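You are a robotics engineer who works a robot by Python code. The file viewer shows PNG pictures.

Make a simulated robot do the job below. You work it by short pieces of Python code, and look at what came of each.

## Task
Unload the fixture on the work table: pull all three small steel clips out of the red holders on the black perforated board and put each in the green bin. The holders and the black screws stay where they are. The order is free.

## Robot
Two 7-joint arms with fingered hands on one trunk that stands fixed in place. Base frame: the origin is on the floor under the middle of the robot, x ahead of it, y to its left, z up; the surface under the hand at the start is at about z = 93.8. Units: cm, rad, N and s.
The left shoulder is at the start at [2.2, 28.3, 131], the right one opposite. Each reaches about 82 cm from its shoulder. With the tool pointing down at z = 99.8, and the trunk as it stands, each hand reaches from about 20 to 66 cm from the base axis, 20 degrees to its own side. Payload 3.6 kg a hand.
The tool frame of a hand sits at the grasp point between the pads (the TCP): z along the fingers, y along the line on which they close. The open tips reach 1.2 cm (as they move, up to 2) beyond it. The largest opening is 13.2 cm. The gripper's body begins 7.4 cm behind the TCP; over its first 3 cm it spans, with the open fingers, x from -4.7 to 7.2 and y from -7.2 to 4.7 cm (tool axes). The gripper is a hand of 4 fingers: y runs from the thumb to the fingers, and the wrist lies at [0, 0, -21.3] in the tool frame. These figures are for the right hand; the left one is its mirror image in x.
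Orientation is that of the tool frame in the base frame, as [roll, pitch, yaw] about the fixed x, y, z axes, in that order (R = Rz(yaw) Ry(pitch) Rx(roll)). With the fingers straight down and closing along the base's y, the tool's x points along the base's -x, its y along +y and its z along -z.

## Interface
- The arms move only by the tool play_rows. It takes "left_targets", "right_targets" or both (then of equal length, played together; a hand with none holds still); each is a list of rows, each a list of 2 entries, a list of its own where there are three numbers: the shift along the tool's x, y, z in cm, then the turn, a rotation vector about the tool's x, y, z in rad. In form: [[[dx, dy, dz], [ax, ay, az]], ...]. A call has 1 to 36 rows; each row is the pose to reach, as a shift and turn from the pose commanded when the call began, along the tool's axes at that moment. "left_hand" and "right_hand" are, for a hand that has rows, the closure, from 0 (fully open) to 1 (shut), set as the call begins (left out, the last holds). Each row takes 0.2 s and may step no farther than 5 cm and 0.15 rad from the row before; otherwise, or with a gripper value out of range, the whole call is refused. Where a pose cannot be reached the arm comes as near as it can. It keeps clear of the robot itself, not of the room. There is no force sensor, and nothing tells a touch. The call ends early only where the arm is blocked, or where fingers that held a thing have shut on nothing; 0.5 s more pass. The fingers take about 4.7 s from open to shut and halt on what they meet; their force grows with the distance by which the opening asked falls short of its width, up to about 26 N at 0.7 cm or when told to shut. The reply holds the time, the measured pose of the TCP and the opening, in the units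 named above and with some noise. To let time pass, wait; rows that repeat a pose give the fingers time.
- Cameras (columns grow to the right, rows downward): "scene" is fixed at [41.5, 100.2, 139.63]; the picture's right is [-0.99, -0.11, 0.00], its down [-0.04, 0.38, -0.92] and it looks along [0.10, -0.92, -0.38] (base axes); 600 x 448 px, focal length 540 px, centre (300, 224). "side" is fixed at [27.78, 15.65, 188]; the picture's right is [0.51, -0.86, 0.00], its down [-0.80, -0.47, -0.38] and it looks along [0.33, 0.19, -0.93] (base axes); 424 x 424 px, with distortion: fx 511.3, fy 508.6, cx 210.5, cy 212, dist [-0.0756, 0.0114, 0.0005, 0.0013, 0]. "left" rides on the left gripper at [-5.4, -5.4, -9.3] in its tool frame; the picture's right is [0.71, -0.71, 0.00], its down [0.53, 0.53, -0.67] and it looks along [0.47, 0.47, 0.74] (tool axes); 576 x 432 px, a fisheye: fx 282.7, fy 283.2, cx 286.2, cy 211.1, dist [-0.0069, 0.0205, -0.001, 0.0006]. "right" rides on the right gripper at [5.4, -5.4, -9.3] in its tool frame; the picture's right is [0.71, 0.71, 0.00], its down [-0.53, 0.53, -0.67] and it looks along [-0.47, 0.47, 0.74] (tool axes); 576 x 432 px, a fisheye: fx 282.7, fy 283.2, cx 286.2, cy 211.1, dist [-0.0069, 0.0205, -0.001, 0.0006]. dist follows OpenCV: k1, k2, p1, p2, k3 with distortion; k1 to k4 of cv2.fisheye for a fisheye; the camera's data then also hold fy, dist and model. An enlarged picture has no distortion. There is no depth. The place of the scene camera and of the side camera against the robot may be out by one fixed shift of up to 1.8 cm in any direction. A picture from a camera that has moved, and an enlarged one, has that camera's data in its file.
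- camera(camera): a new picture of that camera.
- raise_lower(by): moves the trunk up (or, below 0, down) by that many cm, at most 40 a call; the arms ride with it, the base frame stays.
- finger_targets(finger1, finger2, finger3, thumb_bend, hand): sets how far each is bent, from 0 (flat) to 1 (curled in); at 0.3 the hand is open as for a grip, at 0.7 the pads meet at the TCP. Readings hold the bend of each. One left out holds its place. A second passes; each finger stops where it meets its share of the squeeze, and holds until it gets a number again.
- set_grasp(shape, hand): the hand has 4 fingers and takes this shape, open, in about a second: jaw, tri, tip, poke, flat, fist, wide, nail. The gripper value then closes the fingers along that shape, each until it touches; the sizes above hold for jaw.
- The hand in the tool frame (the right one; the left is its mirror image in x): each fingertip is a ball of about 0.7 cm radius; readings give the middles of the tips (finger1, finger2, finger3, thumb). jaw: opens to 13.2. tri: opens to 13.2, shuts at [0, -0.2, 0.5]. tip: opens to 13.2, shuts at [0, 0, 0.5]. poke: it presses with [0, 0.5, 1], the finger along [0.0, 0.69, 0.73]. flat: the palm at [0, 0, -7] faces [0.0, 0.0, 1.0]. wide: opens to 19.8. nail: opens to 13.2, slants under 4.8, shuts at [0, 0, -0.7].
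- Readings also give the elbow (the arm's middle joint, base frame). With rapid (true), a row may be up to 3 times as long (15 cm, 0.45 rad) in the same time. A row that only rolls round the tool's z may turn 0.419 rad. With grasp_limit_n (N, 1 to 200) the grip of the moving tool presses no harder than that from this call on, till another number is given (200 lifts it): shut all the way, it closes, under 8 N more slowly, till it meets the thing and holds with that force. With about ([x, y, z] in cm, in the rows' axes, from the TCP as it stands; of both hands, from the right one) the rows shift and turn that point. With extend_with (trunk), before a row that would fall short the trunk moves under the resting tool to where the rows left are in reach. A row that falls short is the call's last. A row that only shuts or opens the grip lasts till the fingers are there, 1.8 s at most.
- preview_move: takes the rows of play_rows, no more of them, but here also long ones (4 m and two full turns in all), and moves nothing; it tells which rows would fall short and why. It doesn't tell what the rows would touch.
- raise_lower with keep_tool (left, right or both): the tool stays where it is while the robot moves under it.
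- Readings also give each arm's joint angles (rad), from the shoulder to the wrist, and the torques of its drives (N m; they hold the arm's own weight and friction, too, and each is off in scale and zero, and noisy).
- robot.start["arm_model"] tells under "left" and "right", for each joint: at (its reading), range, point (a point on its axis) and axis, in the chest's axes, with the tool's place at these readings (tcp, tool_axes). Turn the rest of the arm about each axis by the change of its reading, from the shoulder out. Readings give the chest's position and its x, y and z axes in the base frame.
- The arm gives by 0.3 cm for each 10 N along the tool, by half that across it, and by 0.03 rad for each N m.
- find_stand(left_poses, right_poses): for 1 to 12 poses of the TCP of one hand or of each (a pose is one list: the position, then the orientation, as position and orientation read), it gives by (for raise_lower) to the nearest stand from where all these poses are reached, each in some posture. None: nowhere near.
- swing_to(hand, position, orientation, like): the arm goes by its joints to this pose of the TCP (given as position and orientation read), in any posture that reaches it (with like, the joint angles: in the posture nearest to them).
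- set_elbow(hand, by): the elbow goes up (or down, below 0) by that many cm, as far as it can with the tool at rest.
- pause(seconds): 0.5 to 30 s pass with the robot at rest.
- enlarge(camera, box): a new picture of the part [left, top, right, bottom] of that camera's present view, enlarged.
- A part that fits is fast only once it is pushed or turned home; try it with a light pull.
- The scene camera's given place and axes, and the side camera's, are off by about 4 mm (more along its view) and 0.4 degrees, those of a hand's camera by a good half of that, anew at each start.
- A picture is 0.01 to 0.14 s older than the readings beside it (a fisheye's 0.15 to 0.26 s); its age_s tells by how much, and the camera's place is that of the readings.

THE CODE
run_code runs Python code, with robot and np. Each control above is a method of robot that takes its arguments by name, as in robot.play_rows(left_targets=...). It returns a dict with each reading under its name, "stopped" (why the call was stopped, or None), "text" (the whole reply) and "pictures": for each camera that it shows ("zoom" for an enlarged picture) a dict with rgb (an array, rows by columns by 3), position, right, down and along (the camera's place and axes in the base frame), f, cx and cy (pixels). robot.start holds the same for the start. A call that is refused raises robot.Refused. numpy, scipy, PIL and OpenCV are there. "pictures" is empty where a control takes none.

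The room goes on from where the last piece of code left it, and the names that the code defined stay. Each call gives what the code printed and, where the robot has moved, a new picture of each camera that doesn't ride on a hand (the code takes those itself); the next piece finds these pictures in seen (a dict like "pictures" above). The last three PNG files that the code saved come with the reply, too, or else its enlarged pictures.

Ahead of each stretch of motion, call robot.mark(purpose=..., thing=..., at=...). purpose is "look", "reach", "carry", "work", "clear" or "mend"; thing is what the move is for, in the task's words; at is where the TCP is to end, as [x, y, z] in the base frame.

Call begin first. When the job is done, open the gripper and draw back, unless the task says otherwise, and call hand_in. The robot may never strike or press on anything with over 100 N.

Request:
begin()

```text
The code runs in /workdir/runs/start0.
t: 0.0
left_position: [29.87, 37.95, 132.13]
left_orientation: [3.141, 0.001, 3.14]
left_finger_gap: 13.16
left_shape: jaw
left_bend: [0.3, 0.3, 0.3, 0.3]
left_fingertips: [[-7.34, -0.07, 0.52], [-0.04, 7.25, 0.55], [7.32, 0.03, 0.49], [0.01, -7.35, 0.51]]
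left_joint angles: [0.072, 2.279, 0.307, 2.014, -0.777, 1.555, -1.021]
left_joint torques: [2.93, 6.54, 4.19, -2.87, -0.02, -0.1, -0.08]
left_elbow: [4.23, 51.52, 152.12]
right_position: [41.81, 2.25, 130.03]
right_orientation: [-3.141, 0.0, -3.14]
right_finger_gap: 13.19
right_shape: jaw
right_bend: [0.3, 0.3, 0.3, 0.3]
right_fingertips: [[7.21, 0.01, 0.4], [-0.05, 7.18, 0.53], [-7.26, 0.09, 0.52], [0.03, -7.27, 0.38]]
right_joint angles: [1.813, 0.347, -0.986, 1.297, 1.738, -1.906, -0.183]
right_joint torques: [14.9, 5.5, 3.57, -0.29, 0.01, -0.11, -0.06]
right_elbow: [33.77, -24.15, 141.56]
trunk travel left (down, up): [-58.5, 9.0]
chest position: [0.08, 0.02, 130.67]
chest axes: [[1.0, 0.0, -0.0027], [0.0, 1.0, -0.0001], [0.0027, 0.0001, 1.0]]
at 0 s; pictures: scene, side
```

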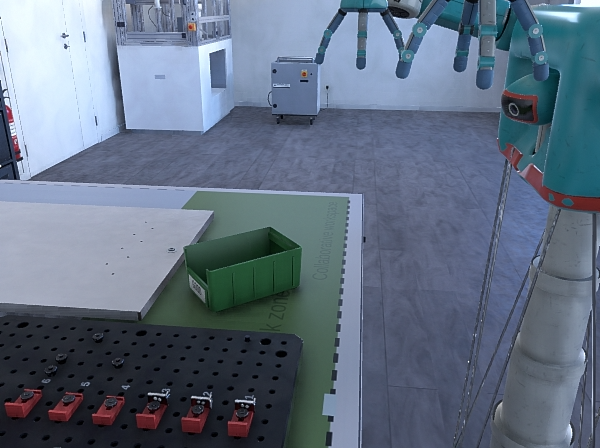

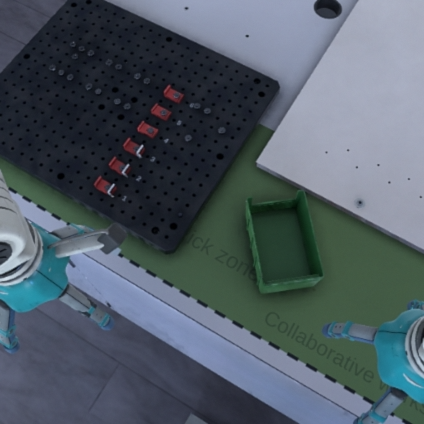

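```python
from PIL import Image
import json
print({k:(v if k not in('pictures','arm_model','text') else None) for k,v in robot.start.items()})
print(robot.start['arm_model'])
def save(p,name):
    Image.fromarray(p['rgb']).save(name)
def info(p): return {k:v for k,v in p.items() if k!='rgb'}
for k,p in robot.start['pictures'].items(): print(k,info(p))
a=robot.enlarge(camera='scene',box=[120,360,280,448]); print(a['text'],info(a['pictures']['zoom']),a['pictures']['zoom']['rgb'].shape)
b=robot.enlarge(camera='side',box=[85,125,165,205]); print(info(b['pictures']['zoom']),b['pictures']['zoom']['rgb'].shape)
save(a['pictures']['zoom'],'a.png');save(b['pictures']['zoom'],'b.png')
```

```text
{'stopped': None, 'text': None, 't': 0.0, 'left_position': [29.87, 37.95, 132.13], 'left_orientation': [3.141, 0.001, 3.14], 'left_finger_gap': 13.16, 'left_shape': 'jaw', 'left_bend': [0.3, 0.3, 0.3, 0.3], 'left_fingertips': [[-7.34, -0.07, 0.52], [-0.04, 7.25, 0.55], [7.32, 0.03, 0.49], [0.01, -7.35, 0.51]], 'left_joint angles': [0.072, 2.279, 0.307, 2.014, -0.777, 1.555, -1.021], 'left_joint torques': [2.93, 6.54, 4.19, -2.87, -0.02, -0.1, -0.08], 'left_elbow': [4.23, 51.52, 152.12], 'right_position': [41.81, 2.25, 130.03], 'right_orientation': [-3.141, 0.0, -3.14], 'right_finger_gap': 13.19, 'right_shape': 'jaw', 'right_bend': [0.3, 0.3, 0.3, 0.3], 'right_fingertips': [[7.21, 0.01, 0.4], [-0.05, 7.18, 0.53], [-7.26, 0.09, 0.52], [0.03, -7.27, 0.38]], 'right_joint angles': [1.813, 0.347, -0.986, 1.297, 1.738, -1.906, -0.183], 'right_joint torques': [14.9, 5.5, 3.57, -0.29, 0.01, -0.11, -0.06], 'right_elbow': [33.77, -24.15, 141.56], 'trunk travel left (down, up)': [-58.5, 9.0], 'chest position': [0.08, 0.02, 130.67], 'chest axes': [[1.0, 0.0, -0.0027], [0.0, 1.0, -0.0001], [0.0027, 0.0001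, 1.0]], 'pictures': None, 'arm_model': None}
{'left': {'at': [0.07226, 2.27992, 0.30683, 2.01498, -0.7772, 1.55526, -1.02137], 'range': [[-1.15192, 2.96706], [-0.40143, 2.56563], [-2.56563, 2.56563], [0.03491, 2.51327], [-2.86234, 2.86234], [-2.00713, 2.00713], [-3.00197, 3.00197]], 'point': [[1.91, 21.45, 0.15], [2.05, 28.25, 0.16], [1.78, 35.36, 6.24], [3.86, 51.31, 21.3], [12.81, 48.23, 23.26], [29.51, 38.0, 23.01], [29.52, 38.0, 17.51]], 'axis': [[0.0002, -0.9553, -0.2956], [0.9973, -0.0213, 0.0696], [0.0291, -0.7592, -0.6502], [0.3649, 0.6136, -0.7002], [-0.8528, 0.522, 0.0131], [0.5221, 0.8529, 0.0014], [-0.0028, 0.0, 1.0]], 'slides': [False, False, False, False, False, False, False], 'tcp': [29.57, 38.0, 1.72], 'tool_axes': [[-1.0, 0.0, -0.0028], [0.0, 1.0, 0.0], [0.0028, 0.0, -1.0]]}, 'right': {'at': [1.81322, 0.34715, -0.98681, 1.29678, 1.73887, -1.90625, -0.18343], 'range': [[-1.15192, 2.96706], [-0.40143, 2.56563], [-2.56563, 2.56563], [0.03491, 2.51327], [-2.86234, 2.86234], [-2.00713, 2.00713], [-3.00197, 3.00197]], 'point': [[1.91, -21.46, 0.15], [3.86, -27.53, 2.53], [12.93, -27.29, 4.81], [33.83, -23.94, 10.94], [38.21, -16.06, 14.44], [41.56, 2.12, 20.9], [41.58, 2.12, 15.4]], 'axis': [[-0.0002, -0.9554, 0.2955], [0.2408, -0.2868, -0.9272], [0.9695, 0.0258, 0.2438], [-0.2262, -0.2888, 0.9303], [0.1715, 0.9283, 0.3299], [0.9832, -0.1825, 0.0026], [0.0027, 0.0002, -1.0]], 'slides': [False, False, False, False, False, False, False], 'tcp': [41.62, 2.12, -0.38], 'tool_axes': [[-1.0, 0.0002, -0.0027], [0.0002, 1.0, 0.0002], [0.0027, 0.0002, -1.0]]}}
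scene {'position': array([ 41.5 , 100.2 , 139.63]), 'right': array([-0.9938, -0.1108,  0.    ]), 'down': array([-0.0423,  0.3795, -0.9242]), 'along': array([ 0.1024, -0.9185, -0.3819]), 'f': 540.4, 'cx': 300.0, 'cy': 224.0, 'age_s': 0.091}
right {'position': array([ 36.36,  -3.35, 139.32]), 'right': array([-7.073e-01,  7.069e-01,  2.000e-04]), 'down': array([0.5265, 0.5266, 0.6674]), 'along': array([ 0.4717,  0.4722, -0.7447]), 'f': 282.7, 'cx': 286.2, 'cy': 211.1, 'fy': 283.2, 'dist': array([-0.0069,  0.0205, -0.001 ,  0.0006]), 'model': 'fisheye', 'age_s': 0.242}
left {'position': array([ 35.38,  32.56, 141.62]), 'right': array([-7.071e-01, -7.071e-01,  1.000e-04]), 'down': array([-0.5261,  0.5263,  0.668 ]), 'along': array([-0.4724,  0.4722, -0.7442]), 'f': 282.7, 'cx': 286.2, 'cy': 211.1, 'fy': 283.2, 'dist': array([-0.0069,  0.0205, -0.001 ,  0.0006]), 'model': 'fisheye', 'age_s': 0.174}
side {'position': array([ 27.78,  15.65, 188.  ]), 'right': array([ 0.511 , -0.8596,  0.    ]), 'down': array([-0.7955, -0.473 , -0.3787]), 'along': array([ 0.3255,  0.1936, -0.9255]), 'f': 511.3, 'cx': 210.5, 'cy': 212.0, 'fy': 508.6, 'dist': array([-0.0756,  0.0114,  0.0005,  0.0013,  0.    ]), 'model': 'radial', 'age_s': 0.077}
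3.75 times; it has an f, cx and cy of its own {'position': array([ 41.5 , 100.2 , 139.63]), 'right': array([-0.9938, -0.1108,  0.    ]), 'down': array([-0.0423,  0.3795, -0.9242]), 'along': array([ 0.1024, -0.9185, -0.3819]), 'f': 2026.4, 'cx': 675.0, 'cy': -392.0, 'age_s': 0.091} (448, 600, 3)
{'position': array([ 27.78,  15.65, 188.  ]), 'right': array([ 0.511 , -0.8596,  0.    ]), 'down': array([-0.7955, -0.473 , -0.3787]), 'along': array([ 0.3255,  0.1936, -0.9255]), 'f': 2672.9, 'cx': 661.7, 'cy': 460.7, 'age_s': 0.077} (424, 424, 3)
at 0 s; pictures: a.png, b.png
```

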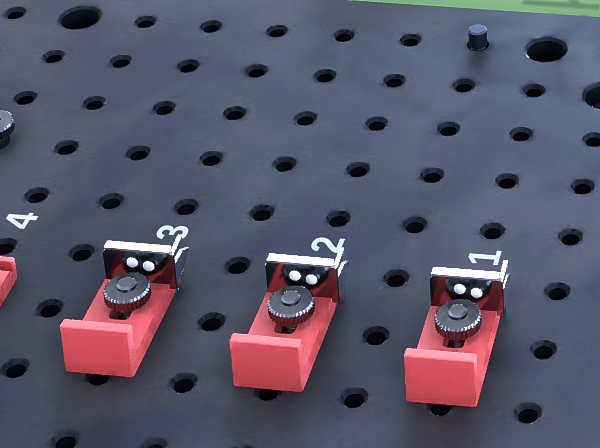

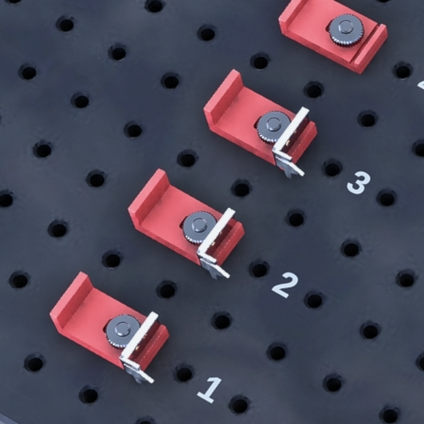

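```python
Z={}
def zoom(cam,box,name,up=2):
    r=robot.enlarge(camera=cam,box=box); p=r['pictures']['zoom']; Z[name]=p
    im=Image.fromarray(p['rgb']); im=im.resize((im.width*up,im.height*up),Image.BICUBIC); im.save(name+'.png'); print(name,r['text'][:60],p['rgb'].shape,p['f'],p['cx'],p['cy']); return p
zoom('scene',[220,390,270,440],'s1')
zoom('side',[92,172,122,202],'d1')
zoom('scene',[80,380,180,440],'s3')
```

```text
s1 8.96 times; it has an f, cx and cy of its own (448, 600, 3) 4841.6 792.8 -1487.4
d1 13.95 times; it has an f, cx and cy of its own (424, 424, 3) 7135.1 1663.2 564.7
s3 6.00 times; it has an f, cx and cy of its own (448, 600, 3) 3242.2 1320.0 -892.0
at 0 s; pictures: s1.png, d1.png, s3.png
```

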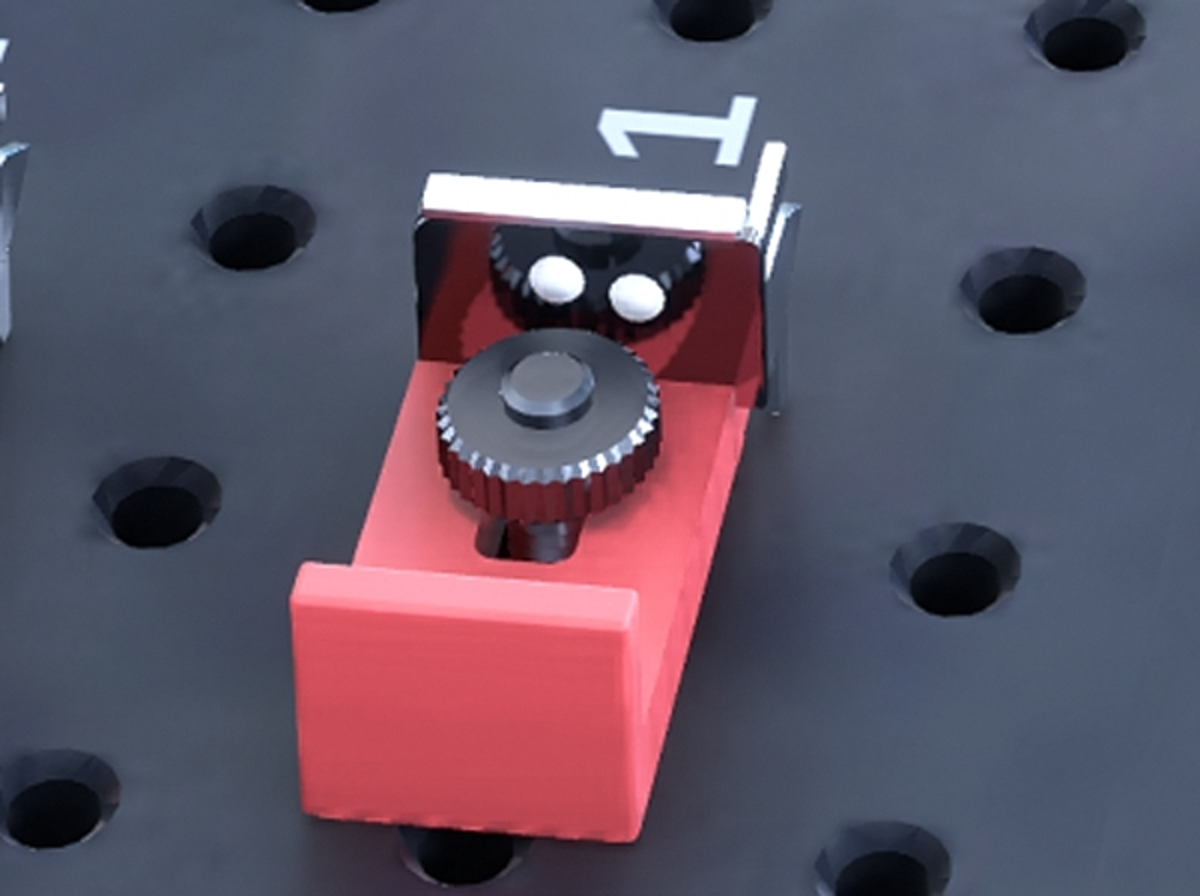

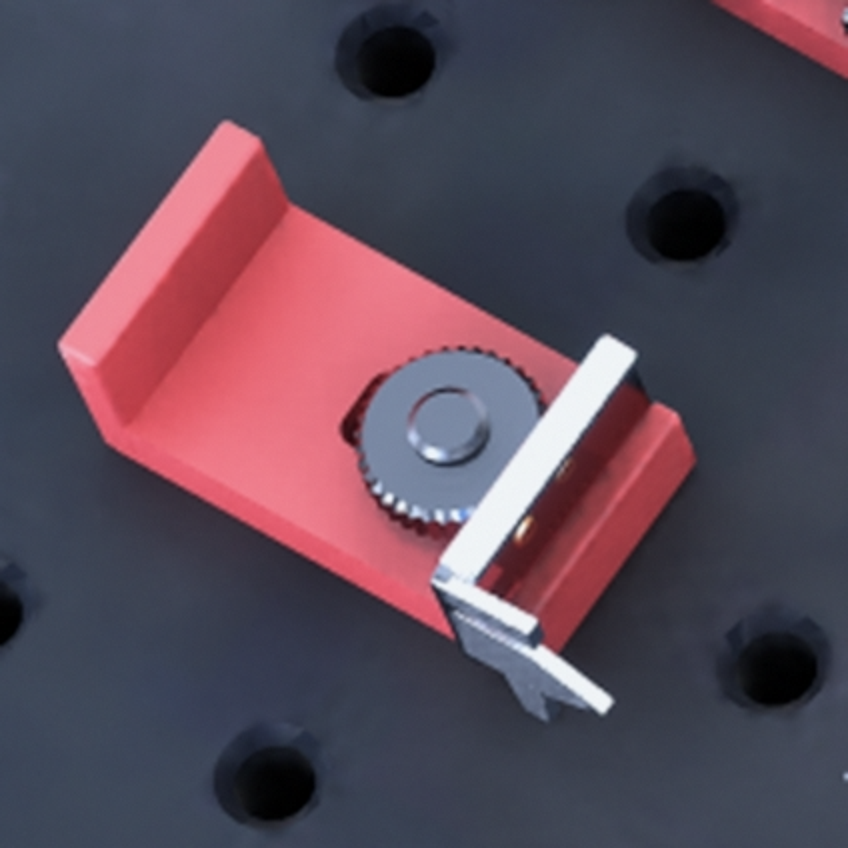

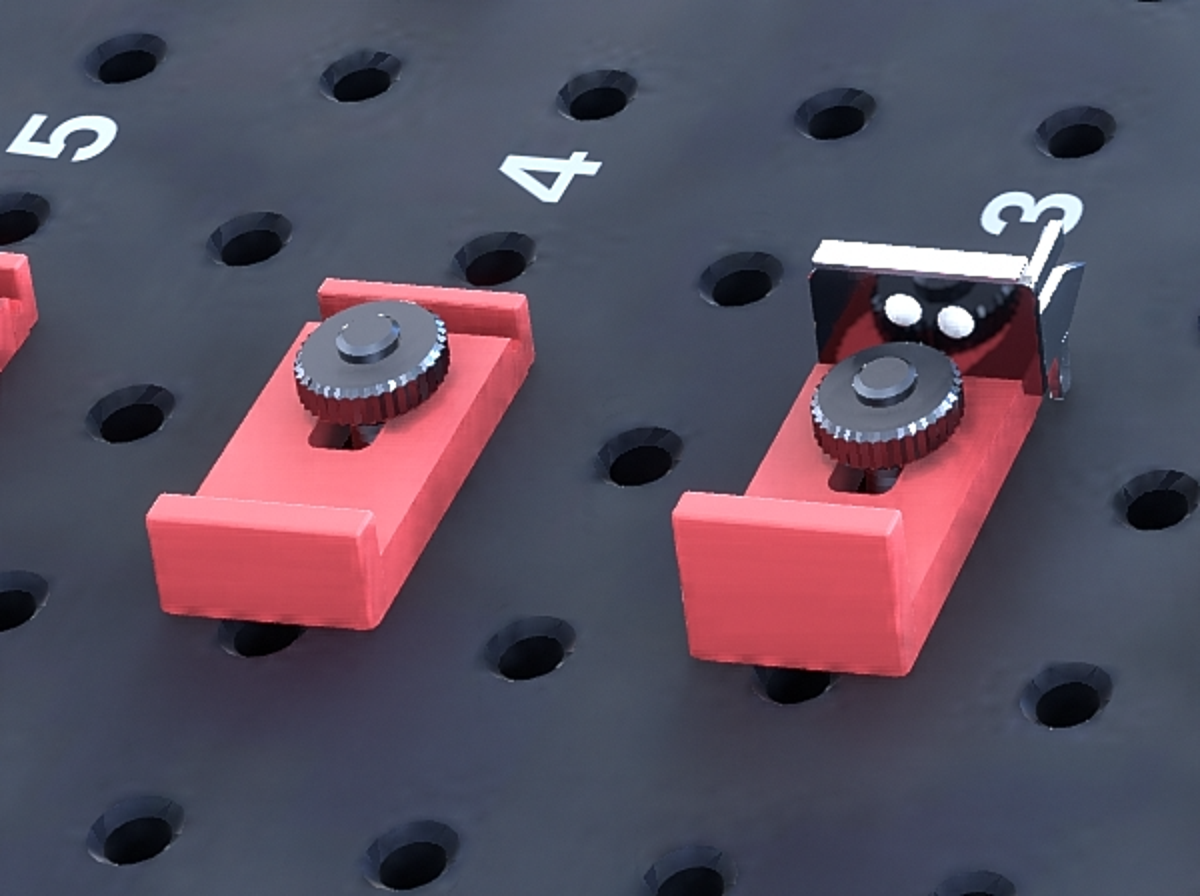

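```python
import cv2
from scipy.spatial.transform import Rotation as Rot
def ray(p,u,v):
    f=p['f'];fy=p.get('fy',f)
    K=np.array([[f,0,p['cx']],[0,fy,p['cy']],[0,0,1.]])
    if p.get('model')=='fisheye':
        x,y=cv2.fisheye.undistortPoints(np.array([[[u,v]]],float),K,np.array(p['dist'],float))[0,0]
    elif 'dist' in p:
        x,y=cv2.undistortPoints(np.array([[[u,v]]],float),K,np.array(p['dist'],float))[0,0]
    else: x,y=(u-p['cx'])/f,(v-p['cy'])/fy
    d=x*np.array(p['right'])+y*np.array(p['down'])+np.array(p['along'])
    return np.array(p['position'],float),d/np.linalg.norm(d)
def proj(p,X):
    X=np.atleast_2d(X)-np.array(p['position'])
    c=np.stack([X@p['right'],X@p['down'],X@p['along']],1)
    f=p['f'];fy=p.get('fy',f)
    K=np.array([[f,0,p['cx']],[0,fy,p['cy']],[0,0,1.]])
    if p.get('model')=='fisheye':
        return cv2.fisheye.projectPoints(c[None],np.zeros(3),np.zeros(3),K,np.array(p['dist'],float))[0].reshape(-1,2)
    return cv2.projectPoints(c,np.zeros(3),np.zeros(3),K,np.array(p.get('dist',np.zeros(5)),float))[0].reshape(-1,2)
def tri(*rays):
    A=np.zeros((3,3));b=np.zeros(3)
    for o,d in rays:
        M=np.eye(3)-np.outer(d,d);A+=M;b+=M@o
    X=np.linalg.solve(A,b)
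    return X,[float(np.linalg.norm(np.cross(X-o,d))) for o,d in rays]
def onz(r,z):
    o,d=r; return o+d*(z-o[2])/d[2]
np.set_printoptions(precision=2,suppress=True)
pairs={'clip top far +y':((426,210),(606,335)),'clip top far -y':((430,174),(636,352)),'clip top near +y':((742,234),(440,568)),
'flange top end':((775,143),(538,628)),'screw':((547,380),(447,421)),'wall top near':((634,628),(60,345)),'wall top far':((294,598),(226,120)),'wall bottom near':((638,840),(107,441)),'flange tip':((792,204),(610,708))}
for k,(a,b) in pairs.items():
    print(k,*tri(ray(Z['s1'],a[0]/2,a[1]/2),ray(Z['d1'],b[0]/2,b[1]/2)))
for c in('left','right'):
    p=robot.camera(camera=c)['pictures'][c]; save(p,c+'.png')
```

```text
clip top far +y [54.28 53.5  98.7 ] [0.3783278760407196, 0.37832787604070534]
clip top far -y [54.29 53.23 98.74] [0.35531069863311554, 0.35531069863310544]
clip top near +y [52.28 53.49 98.68] [0.3517943981046946, 0.3517943981047023]
flange top end [52.24 52.65 98.68] [0.36143060636634367, 0.3614306063663359]
screw [53.35 54.3  98.16] [0.360693264165677, 0.3606932641657046]
wall top near [52.31 56.76 98.6 ] [0.3806266435331091, 0.3806266435331177]
wall top far [54.33 56.76 98.61] [0.3651791069084826, 0.36517910690847305]
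wall bottom near [52.33 56.77 97.  ] [0.3669879469683782, 0.36698794696837744]
flange tip [52.23 52.22 97.84] [0.35682117763454213, 0.3568211776345509]
at 0 s; pictures: left.png, right.png
```

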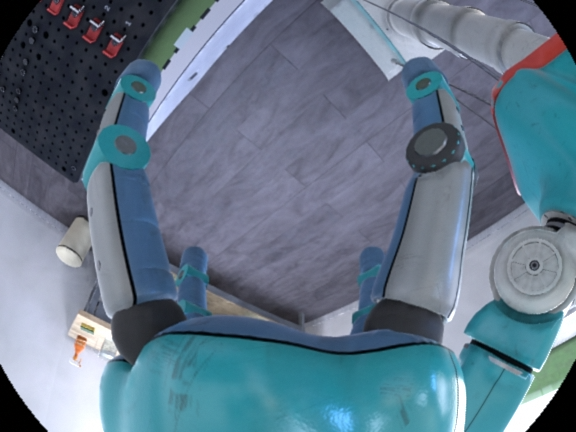

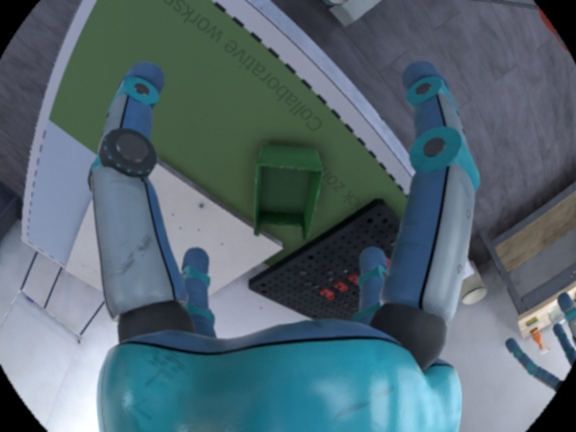

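```python
def eul(R): return Rot.from_matrix(R).as_euler('xyz').tolist()
def Rm(o): return Rot.from_euler('xyz',o).as_matrix()
R0=np.diag([-1.,1,-1])
def Rz(a): return Rot.from_euler('z',a,degrees=True).as_matrix()
def Ry(a): return Rot.from_euler('y',a,degrees=True).as_matrix()
def Rx(a): return Rot.from_euler('x',a,degrees=True).as_matrix()
for x in(53.3,58.3,63.3):
  for yaw in(0,90,-90):
    out=[]
    for t in(0,5,10,15,20,25):
        r=robot.find_stand(left_poses=[[x,53.4,98.8]+eul(Ry(-t)@Rz(yaw)@R0)])
        out.append(r.get('by'))
    print(x,yaw,out)
print(r)
zoom('left',[30,0,150,90],'l0')
zoom('right',[240,130,400,320],'r0')
zoom('side',[140,130,340,330],'d0')
```

```text
53.3 0 [-10.0, -10.0, -10.0, -10.0, -10.0, -10.0]
53.3 90 [-10.0, -10.0, -10.0, -10.0, -10.0, -10.0]
53.3 -90 [-10.0, -10.0, -10.0, -10.0, -10.0, -10.0]
58.3 0 [None, None, None, -10.0, -10.0, -10.0]
58.3 90 [None, None, None, -10.0, -10.0, -10.0]
58.3 -90 [None, None, None, -10.0, -10.0, -10.0]
63.3 0 [None, None, None, None, None, None]
63.3 90 [None, None, None, None, None, None]
63.3 -90 [None, None, None, None, None, None]
{'stopped': None, 'text': 'by: None', 'by': None, 'pictures': {}}
l0 1.24 times; it has an f, cx and cy of its own (576, 576, 3) 349.8 750.0 750.0
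r0 2.74 times; it has an f, cx and cy of its own (576, 576, 3) 775.9 180.5 242.3
d0 2.09 times; it has an f, cx and cy of its own (424, 424, 3) 1070.7 149.6 173.6
at 0 s; pictures: scene, side, l0.png, r0.png, d0.png
```

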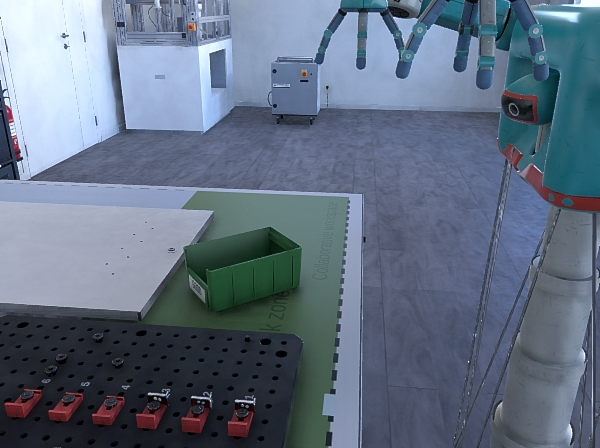

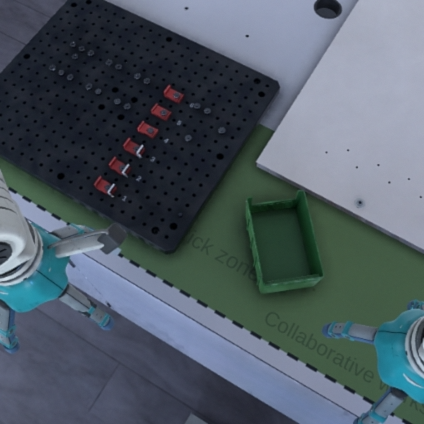

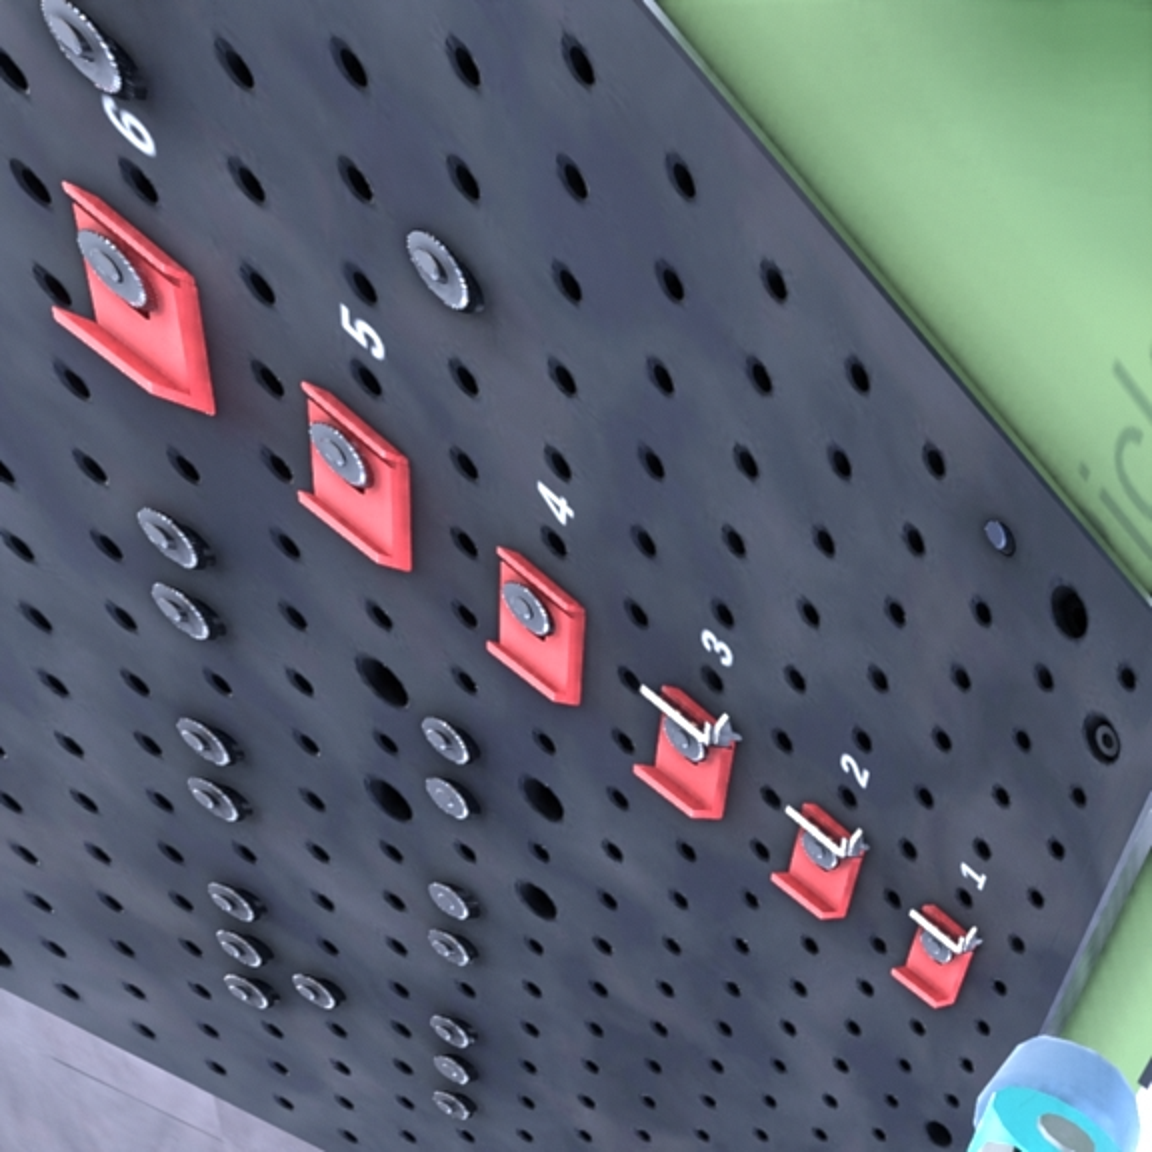

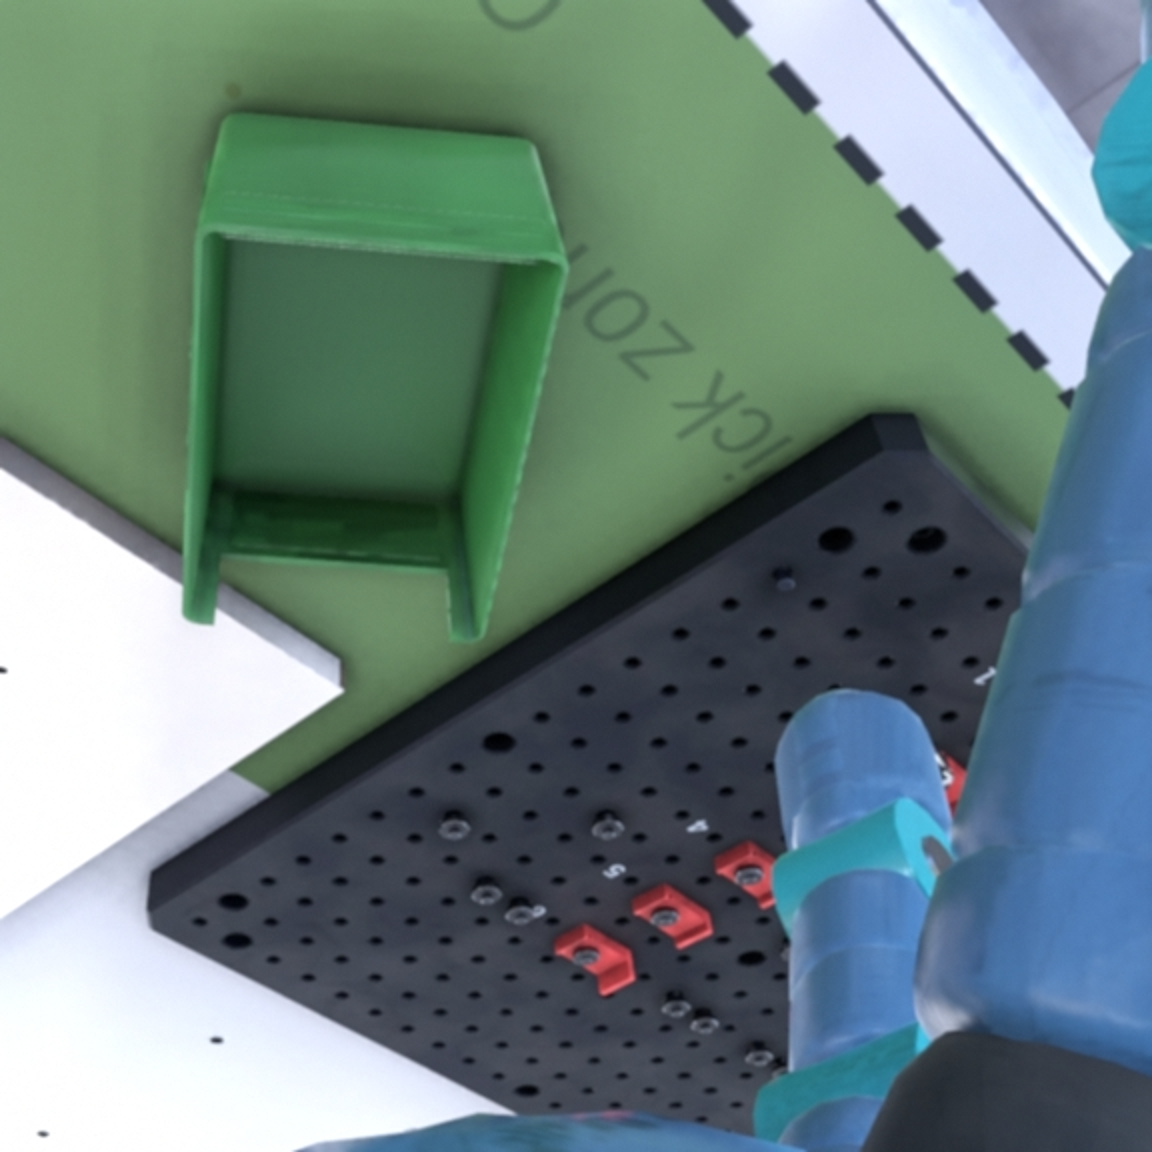

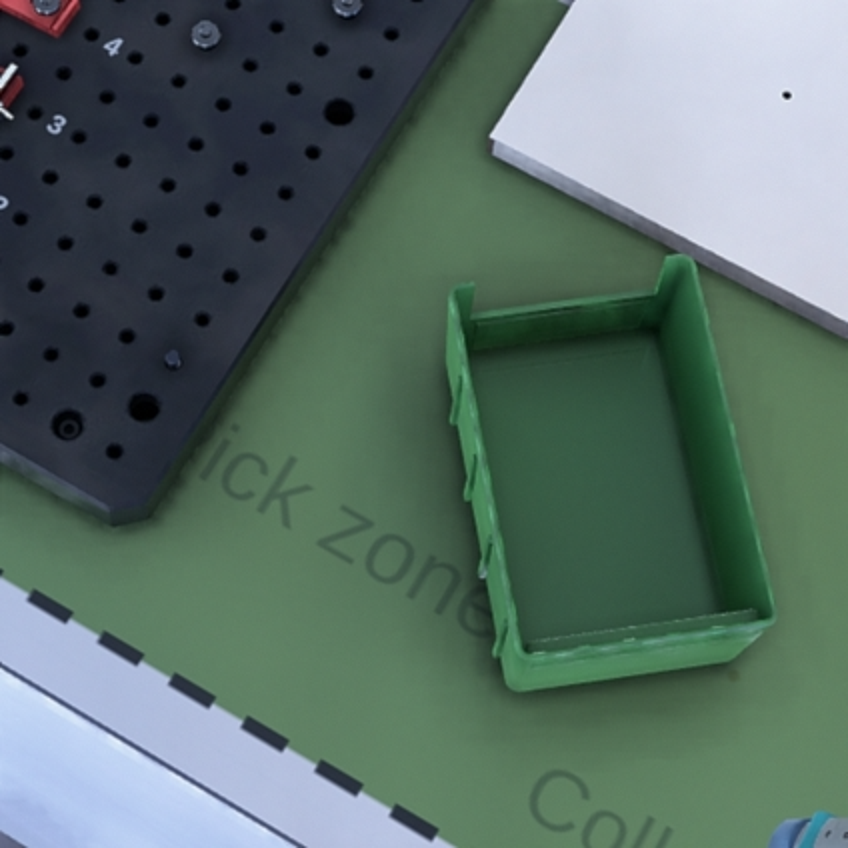

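```python
zoom('scene',[0,300,310,448],'s0')
zoom('side',[80,70,250,255],'d2')
zoom('scene',[170,215,320,320],'sb')
```

```text
s0 1.94 times; it has an f, cx and cy of its own (448, 600, 3) 1045.9 580.6 14.5
d2 2.26 times; it has an f, cx and cy of its own (424, 424, 3) 1153.7 316.2 325.9
sb 4.00 times; it has an f, cx and cy of its own (448, 600, 3) 2161.4 520.0 50.0
at 0 s; pictures: s0.png, d2.png, sb.png
```

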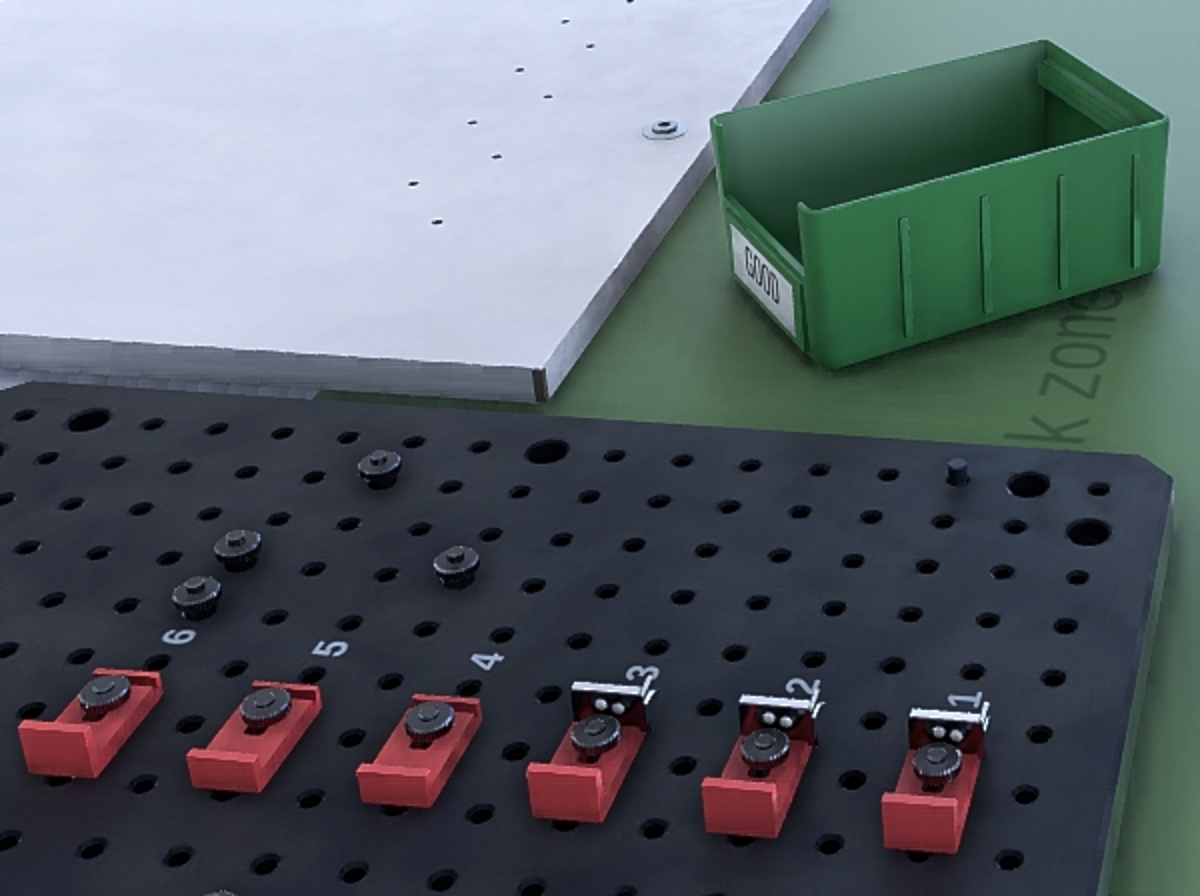

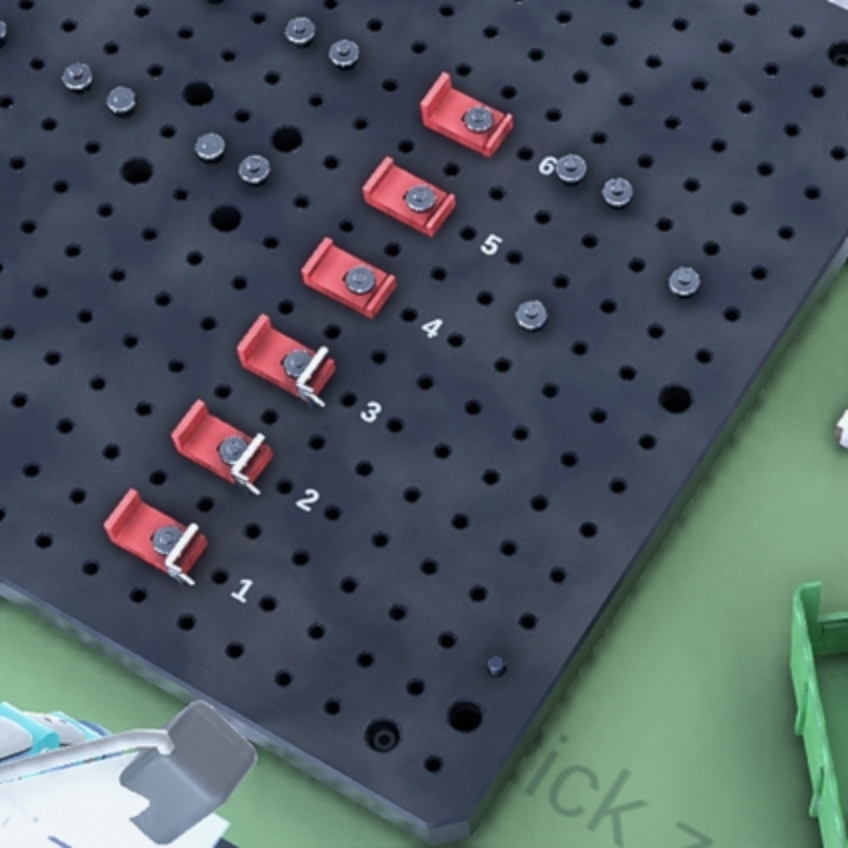

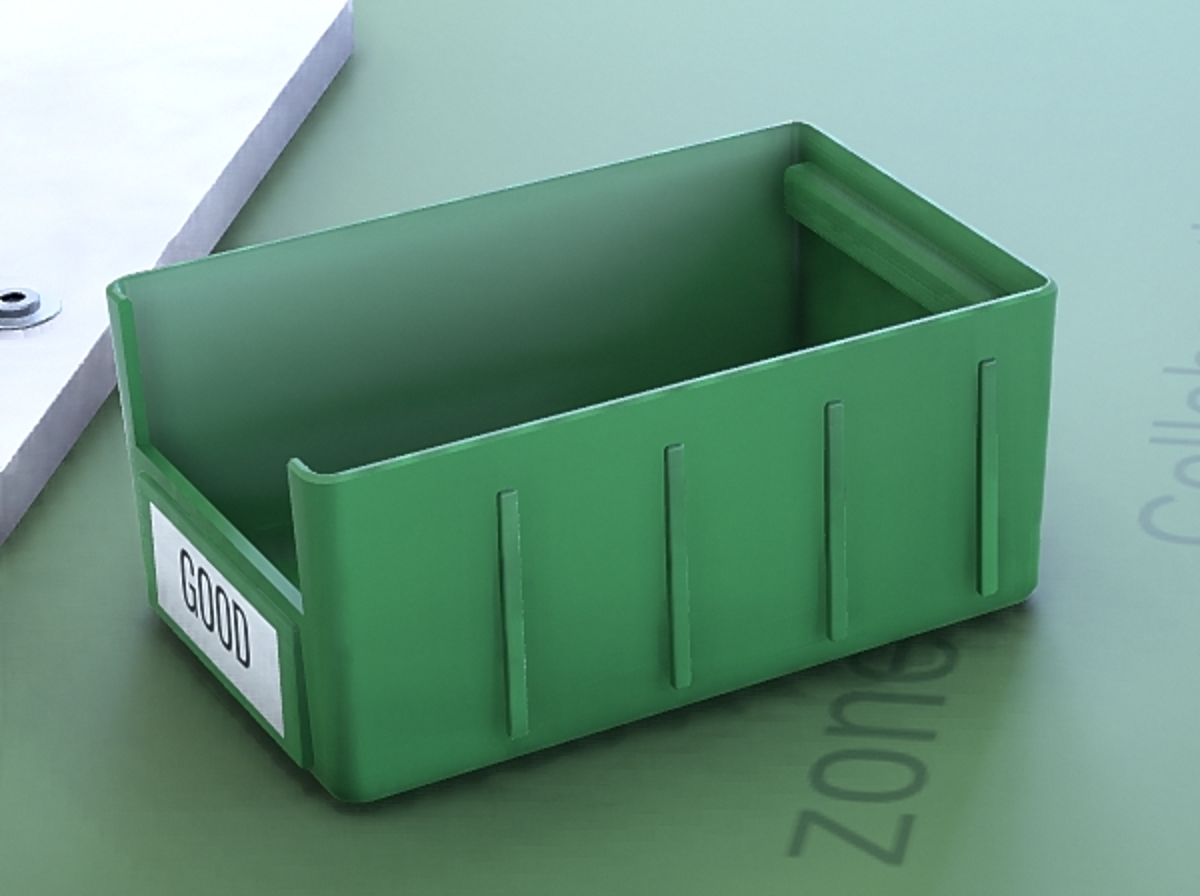

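```python
from scipy.optimize import least_squares
obs={ # 2x pixel coordinates
'sc1':{'s0':(936,756),'d2':(166,538),'l0':(934,946),'s1':(547,380),'d1':(447,421)},
'sc2':{'s0':(763,740),'d2':(232,448),'l0':(818,850)},
'sc3':{'s0':(594,727),'d2':(297,362),'l0':(682,737),'s3':(884,376)},
'sc4':{'s0':(428,713),'d2':(359,278),'l0':(522,606),'r0':(749,877),'s3':(367,332)},
'sc5':{'s0':(264,700),'d2':(420,197),'l0':(333,450),'r0':(665,919)},
'sc6':{'s0':(103,687),'d2':(478,117),'l0':(104,264),'r0':(586,958)},
'A':{'s0':(455,552),'d2':(531,312),'l0':(426,263),'r0':(608,830)},
'B':{'s0':(378,456),'d2':(685,279),'r0':(455,830)},
'C':{'s0':(195,583),'d2':(571,165),'l0':(66,38),'r0':(519,916)},
'H1':{'s0':(1028,484),'d2':(465,716),'l0':(1069,611),'r0':(835,539),'d0':(143,407)},
'H2':{'s0':(1088,531),'d2':(382,735),'l0':(1102,737),'r0':(926,539),'d0':(67,424)},
'H3':{'s0':(547,451),'d2':(675,399),'r0':(498,742),'d0':(338,112)},
'h4':{'s0':(1098,489),'d2':(433,764),'l0':(1127,677),'r0':(892,506),'d0':(114,451)},
'b1':{'sb':(797,122),'d0':(772,621),'r0':(203,231)},
'b2':{'sb':(1053,284),'d0':(520,653),'r0':(565,261)},
'b3':{'sb':(116,280),'d0':(691,258),'r0':(187,620)},
'b4':{'sb':(322,477),'d0':(455,288),'r0':(481,638)},
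'W':{'s0':(538,368),'d0':(491,139),'r0':(343,690)},
'c1a':{'s1':(426,210),'d1':(606,335)},'c1b':{'s1':(430,174),'d1':(636,352)},'c1c':{'s1':(742,234),'d1':(440,568)},
'c1f':{'s1':(775,143),'d1':(538,628)},'w1':{'s1':(634,628),'d1':(60,345)},'w2':{'s1':(638,840),'d1':(107,441)},
}
camof={'s':'scene','d':'side','l':'left','r':'right'}
def corr(p,t,w):
    q=dict(p);R=Rot.from_rotvec(w).as_matrix()
    q['position']=np.array(p['position'])+t
    for k in('right','down','along'): q[k]=R@np.array(p[k])
    return q
names=list(obs)
X0=np.array([tri(*[ray(Z[n],u/2,v/2) for n,(u,v) in obs[k].items()])[0] for k in names])
def unpack(x):
    sh=x[:3];c={}
    for i,k in enumerate('sdlr'):
        c[k]=(x[3+6*i:6+6*i]+(sh if k in'sd' else 0),x[6+6*i:9+6*i])
    return c,x[27:].reshape(-1,3)
def res(x):
    c,X=unpack(x);r=list(x[:3]/1.0)
    for i,k in enumerate('sdlr'):
        r+=list(x[3+6*i:6+6*i]/(0.4 if k in'sd' else .2))+list(x[6+6*i:9+6*i]/(0.005 if k in'sd' else .003))
    for k,P in zip(names,X):
        for n,(u,v) in obs[k].items():
            q=corr(Z[n],*c[n[0]]);d=P-q['position'];z=d@q['along']
            s=1.0 if k[0]!='b' else 2.5
            r+=[(q['f']*(d@q['right'])/z+q['cx']-u/2)/s,(q['f']*(d@q['down'])/z+q['cy']-v/2)/s]
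    ix=names.index
    for k in('H2','H3','h4'): r.append((X[ix(k),2]-X[ix('H1'),2])/0.02)
    for k in('sc2','sc3'): r.append((X[ix(k),2]-X[ix('sc1'),2])/0.02)
    r.append((X[ix('w2'),2]-X[ix('H1'),2])/0.03)
    return np.array(r)
sol=least_squares(res,np.r_[np.zeros(27),X0.ravel()])
C,X=unpack(sol.x);print(sol.cost,sol.x[:3])
for k in C: print(k,C[k][0],np.degrees(C[k][1]))
for k,P,Q in zip(names,X,X0): print(k,P,Q)
```

```text
19.281998902283032 [-0.06  0.26 -1.  ]
s [ 0.19  0.24 -1.09] [-0.27  0.18  0.1 ]
d [-0.32  0.34 -1.06] [-0.17  0.02  0.26]
l [-0.15  0.   -0.04] [ 0.08  0.17 -0.15]
r [ 0.15 -0.01  0.08] [ 0.15 -0.15  0.02]
sc1 [53.14 54.42 97.2 ] [53.32 54.26 98.04]
sc2 [58.13 54.46 97.2 ] [58.27 54.23 97.99]
sc3 [63.15 54.44 97.19] [63.23 54.19 97.97]
sc4 [68.15 54.43 97.2 ] [68.19 54.11 97.71]
sc5 [73.16 54.44 97.16] [73.25 54.19 97.59]
sc6 [78.16 54.47 97.18] [78.27 54.24 97.61]
A [70.68 46.94 97.11] [70.73 46.7  97.54]
B [75.67 41.93 97.05] [75.74 41.6  97.52]
C [78.15 49.48 97.11] [78.28 49.22 97.52]
H1 [53.15 39.4  96.03] [53.31 39.22 96.53]
H2 [50.67 41.89 96.03] [50.83 41.71 96.54]
H3 [70.68 39.48 96.03] [70.89 39.21 96.59]
h4 [50.67 39.41 96.03] [50.83 39.23 96.54]
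b1 [ 57.24  10.9  100.96] [ 57.13  10.61 101.53]
b2 [ 50.5   19.12 101.03] [ 50.47  18.82 101.59]
b3 [ 69.92  21.26 101.07] [ 69.93  20.93 101.62]
b4 [ 63.26  29.5  101.06] [ 63.27  29.14 101.6 ]
W [73.72 32.77 95.21] [73.74 32.43 95.7 ]
c1a [54.06 53.62 97.74] [54.28 53.5  98.7 ]
c1b [54.08 53.36 97.78] [54.29 53.23 98.74]
c1c [52.07 53.59 97.72] [52.28 53.49 98.68]
c1f [52.03 52.75 97.72] [52.24 52.65 98.68]
w1 [52.09 56.86 97.62] [52.31 56.76 98.6 ]
w2 [52.11 56.87 96.03] [52.33 56.77 97.  ]
at 0 s; pictures: none, as the robot has not moved
```

```python
AM=robot.start['arm_model']['left']
def fk(q,chest=np.array([0.08,0.02,130.67]),CA=np.array(robot.start['chest axes']).T):
    R=np.eye(3);t=np.zeros(3);pts=[]
    for i in range(7):
        p=np.array(AM['point'][i]);a=np.array(AM['axis'][i]);a=a/np.linalg.norm(a)
        pts.append(R@p+t)
        Ri=Rot.from_rotvec(a*(q[i]-AM['at'][i])).as_matrix()
        t=R@(p-Ri@p)+t;R=R@Ri
    return chest+CA@(R@np.array(AM['tcp'])+t),CA@R@np.array(AM['tool_axes']).T,[chest+CA@p for p in pts]
q=np.array(AM['at'])
print(fk(q))
for e in(0.035,0.1,0.2,0.3,0.4,0.5,0.6,0.8):
    q2=q.copy();q2[3]=e;P=fk(q2)[2];print(e,np.linalg.norm(P[5]-P[1]))
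for z in(115,98,85,70,55):
    out=[]
    for d in(54,55,56,57,58,59,60,62,65,70):
        a=np.radians(22.5)
        out.append((d,robot.find_stand(left_poses=[[2.2+d*np.cos(a),28.3+d*np.sin(a),z]+eul(Rz(-90)@R0)])['by']))
    print(z,out)
zoom('scene',[385,0,560,95],'hand')
```

```text
(array([ 29.65,  38.02, 132.31]), array([[-1.,  0.,  0.],
       [-0.,  1., -0.],
       [-0., -0., -1.]]), [array([  1.99,  21.47, 130.81]), array([  2.13,  28.27, 130.82]), array([  1.88,  35.38, 136.9 ]), array([  4.  ,  51.33, 151.95]), array([ 12.95,  48.25, 153.89]), array([ 29.65,  38.02, 153.6 ]), array([ 29.65,  38.02, 148.1 ])])
0.035 60.0935369654268
0.1 60.21743880299712
0.2 60.284040422941715
0.3 60.200200288559365
0.4 59.96612887108764
0.5 59.582413939279824
0.6 59.05001917042094
0.8 57.54490986288405
115 [(54, 0.0), (55, 0.0), (56, 0.0), (57, None), (58, None), (59, None), (60, None), (62, None), (65, None), (70, None)]
98 [(54, -10.0), (55, -10.0), (56, -10.0), (57, -10.0), (58, None), (59, None), (60, None), (62, None), (65, None), (70, None)]
85 [(54, -30.0), (55, -30.0), (56, -30.0), (57, -30.0), (58, -30.0), (59, None), (60, None), (62, None), (65, None), (70, None)]
70 [(54, -50.0), (55, -50.0), (56, -50.0), (57, -50.0), (58, -50.0), (59, -50.0), (60, -50.0), (62, -50.0), (65, None), (70, None)]
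55 [(54, -50.0), (55, -50.0), (56, -50.0), (57, -50.0), (58, -50.0), (59, -50.0), (60, -50.0), (62, -50.0), (65, None), (70, None)]
hand 3.43 times; it has an f, cx and cy of its own (448, 600, 3) 1852.7 -291.4 768.0
at 0 s; pictures: scene, side, hand.png
```

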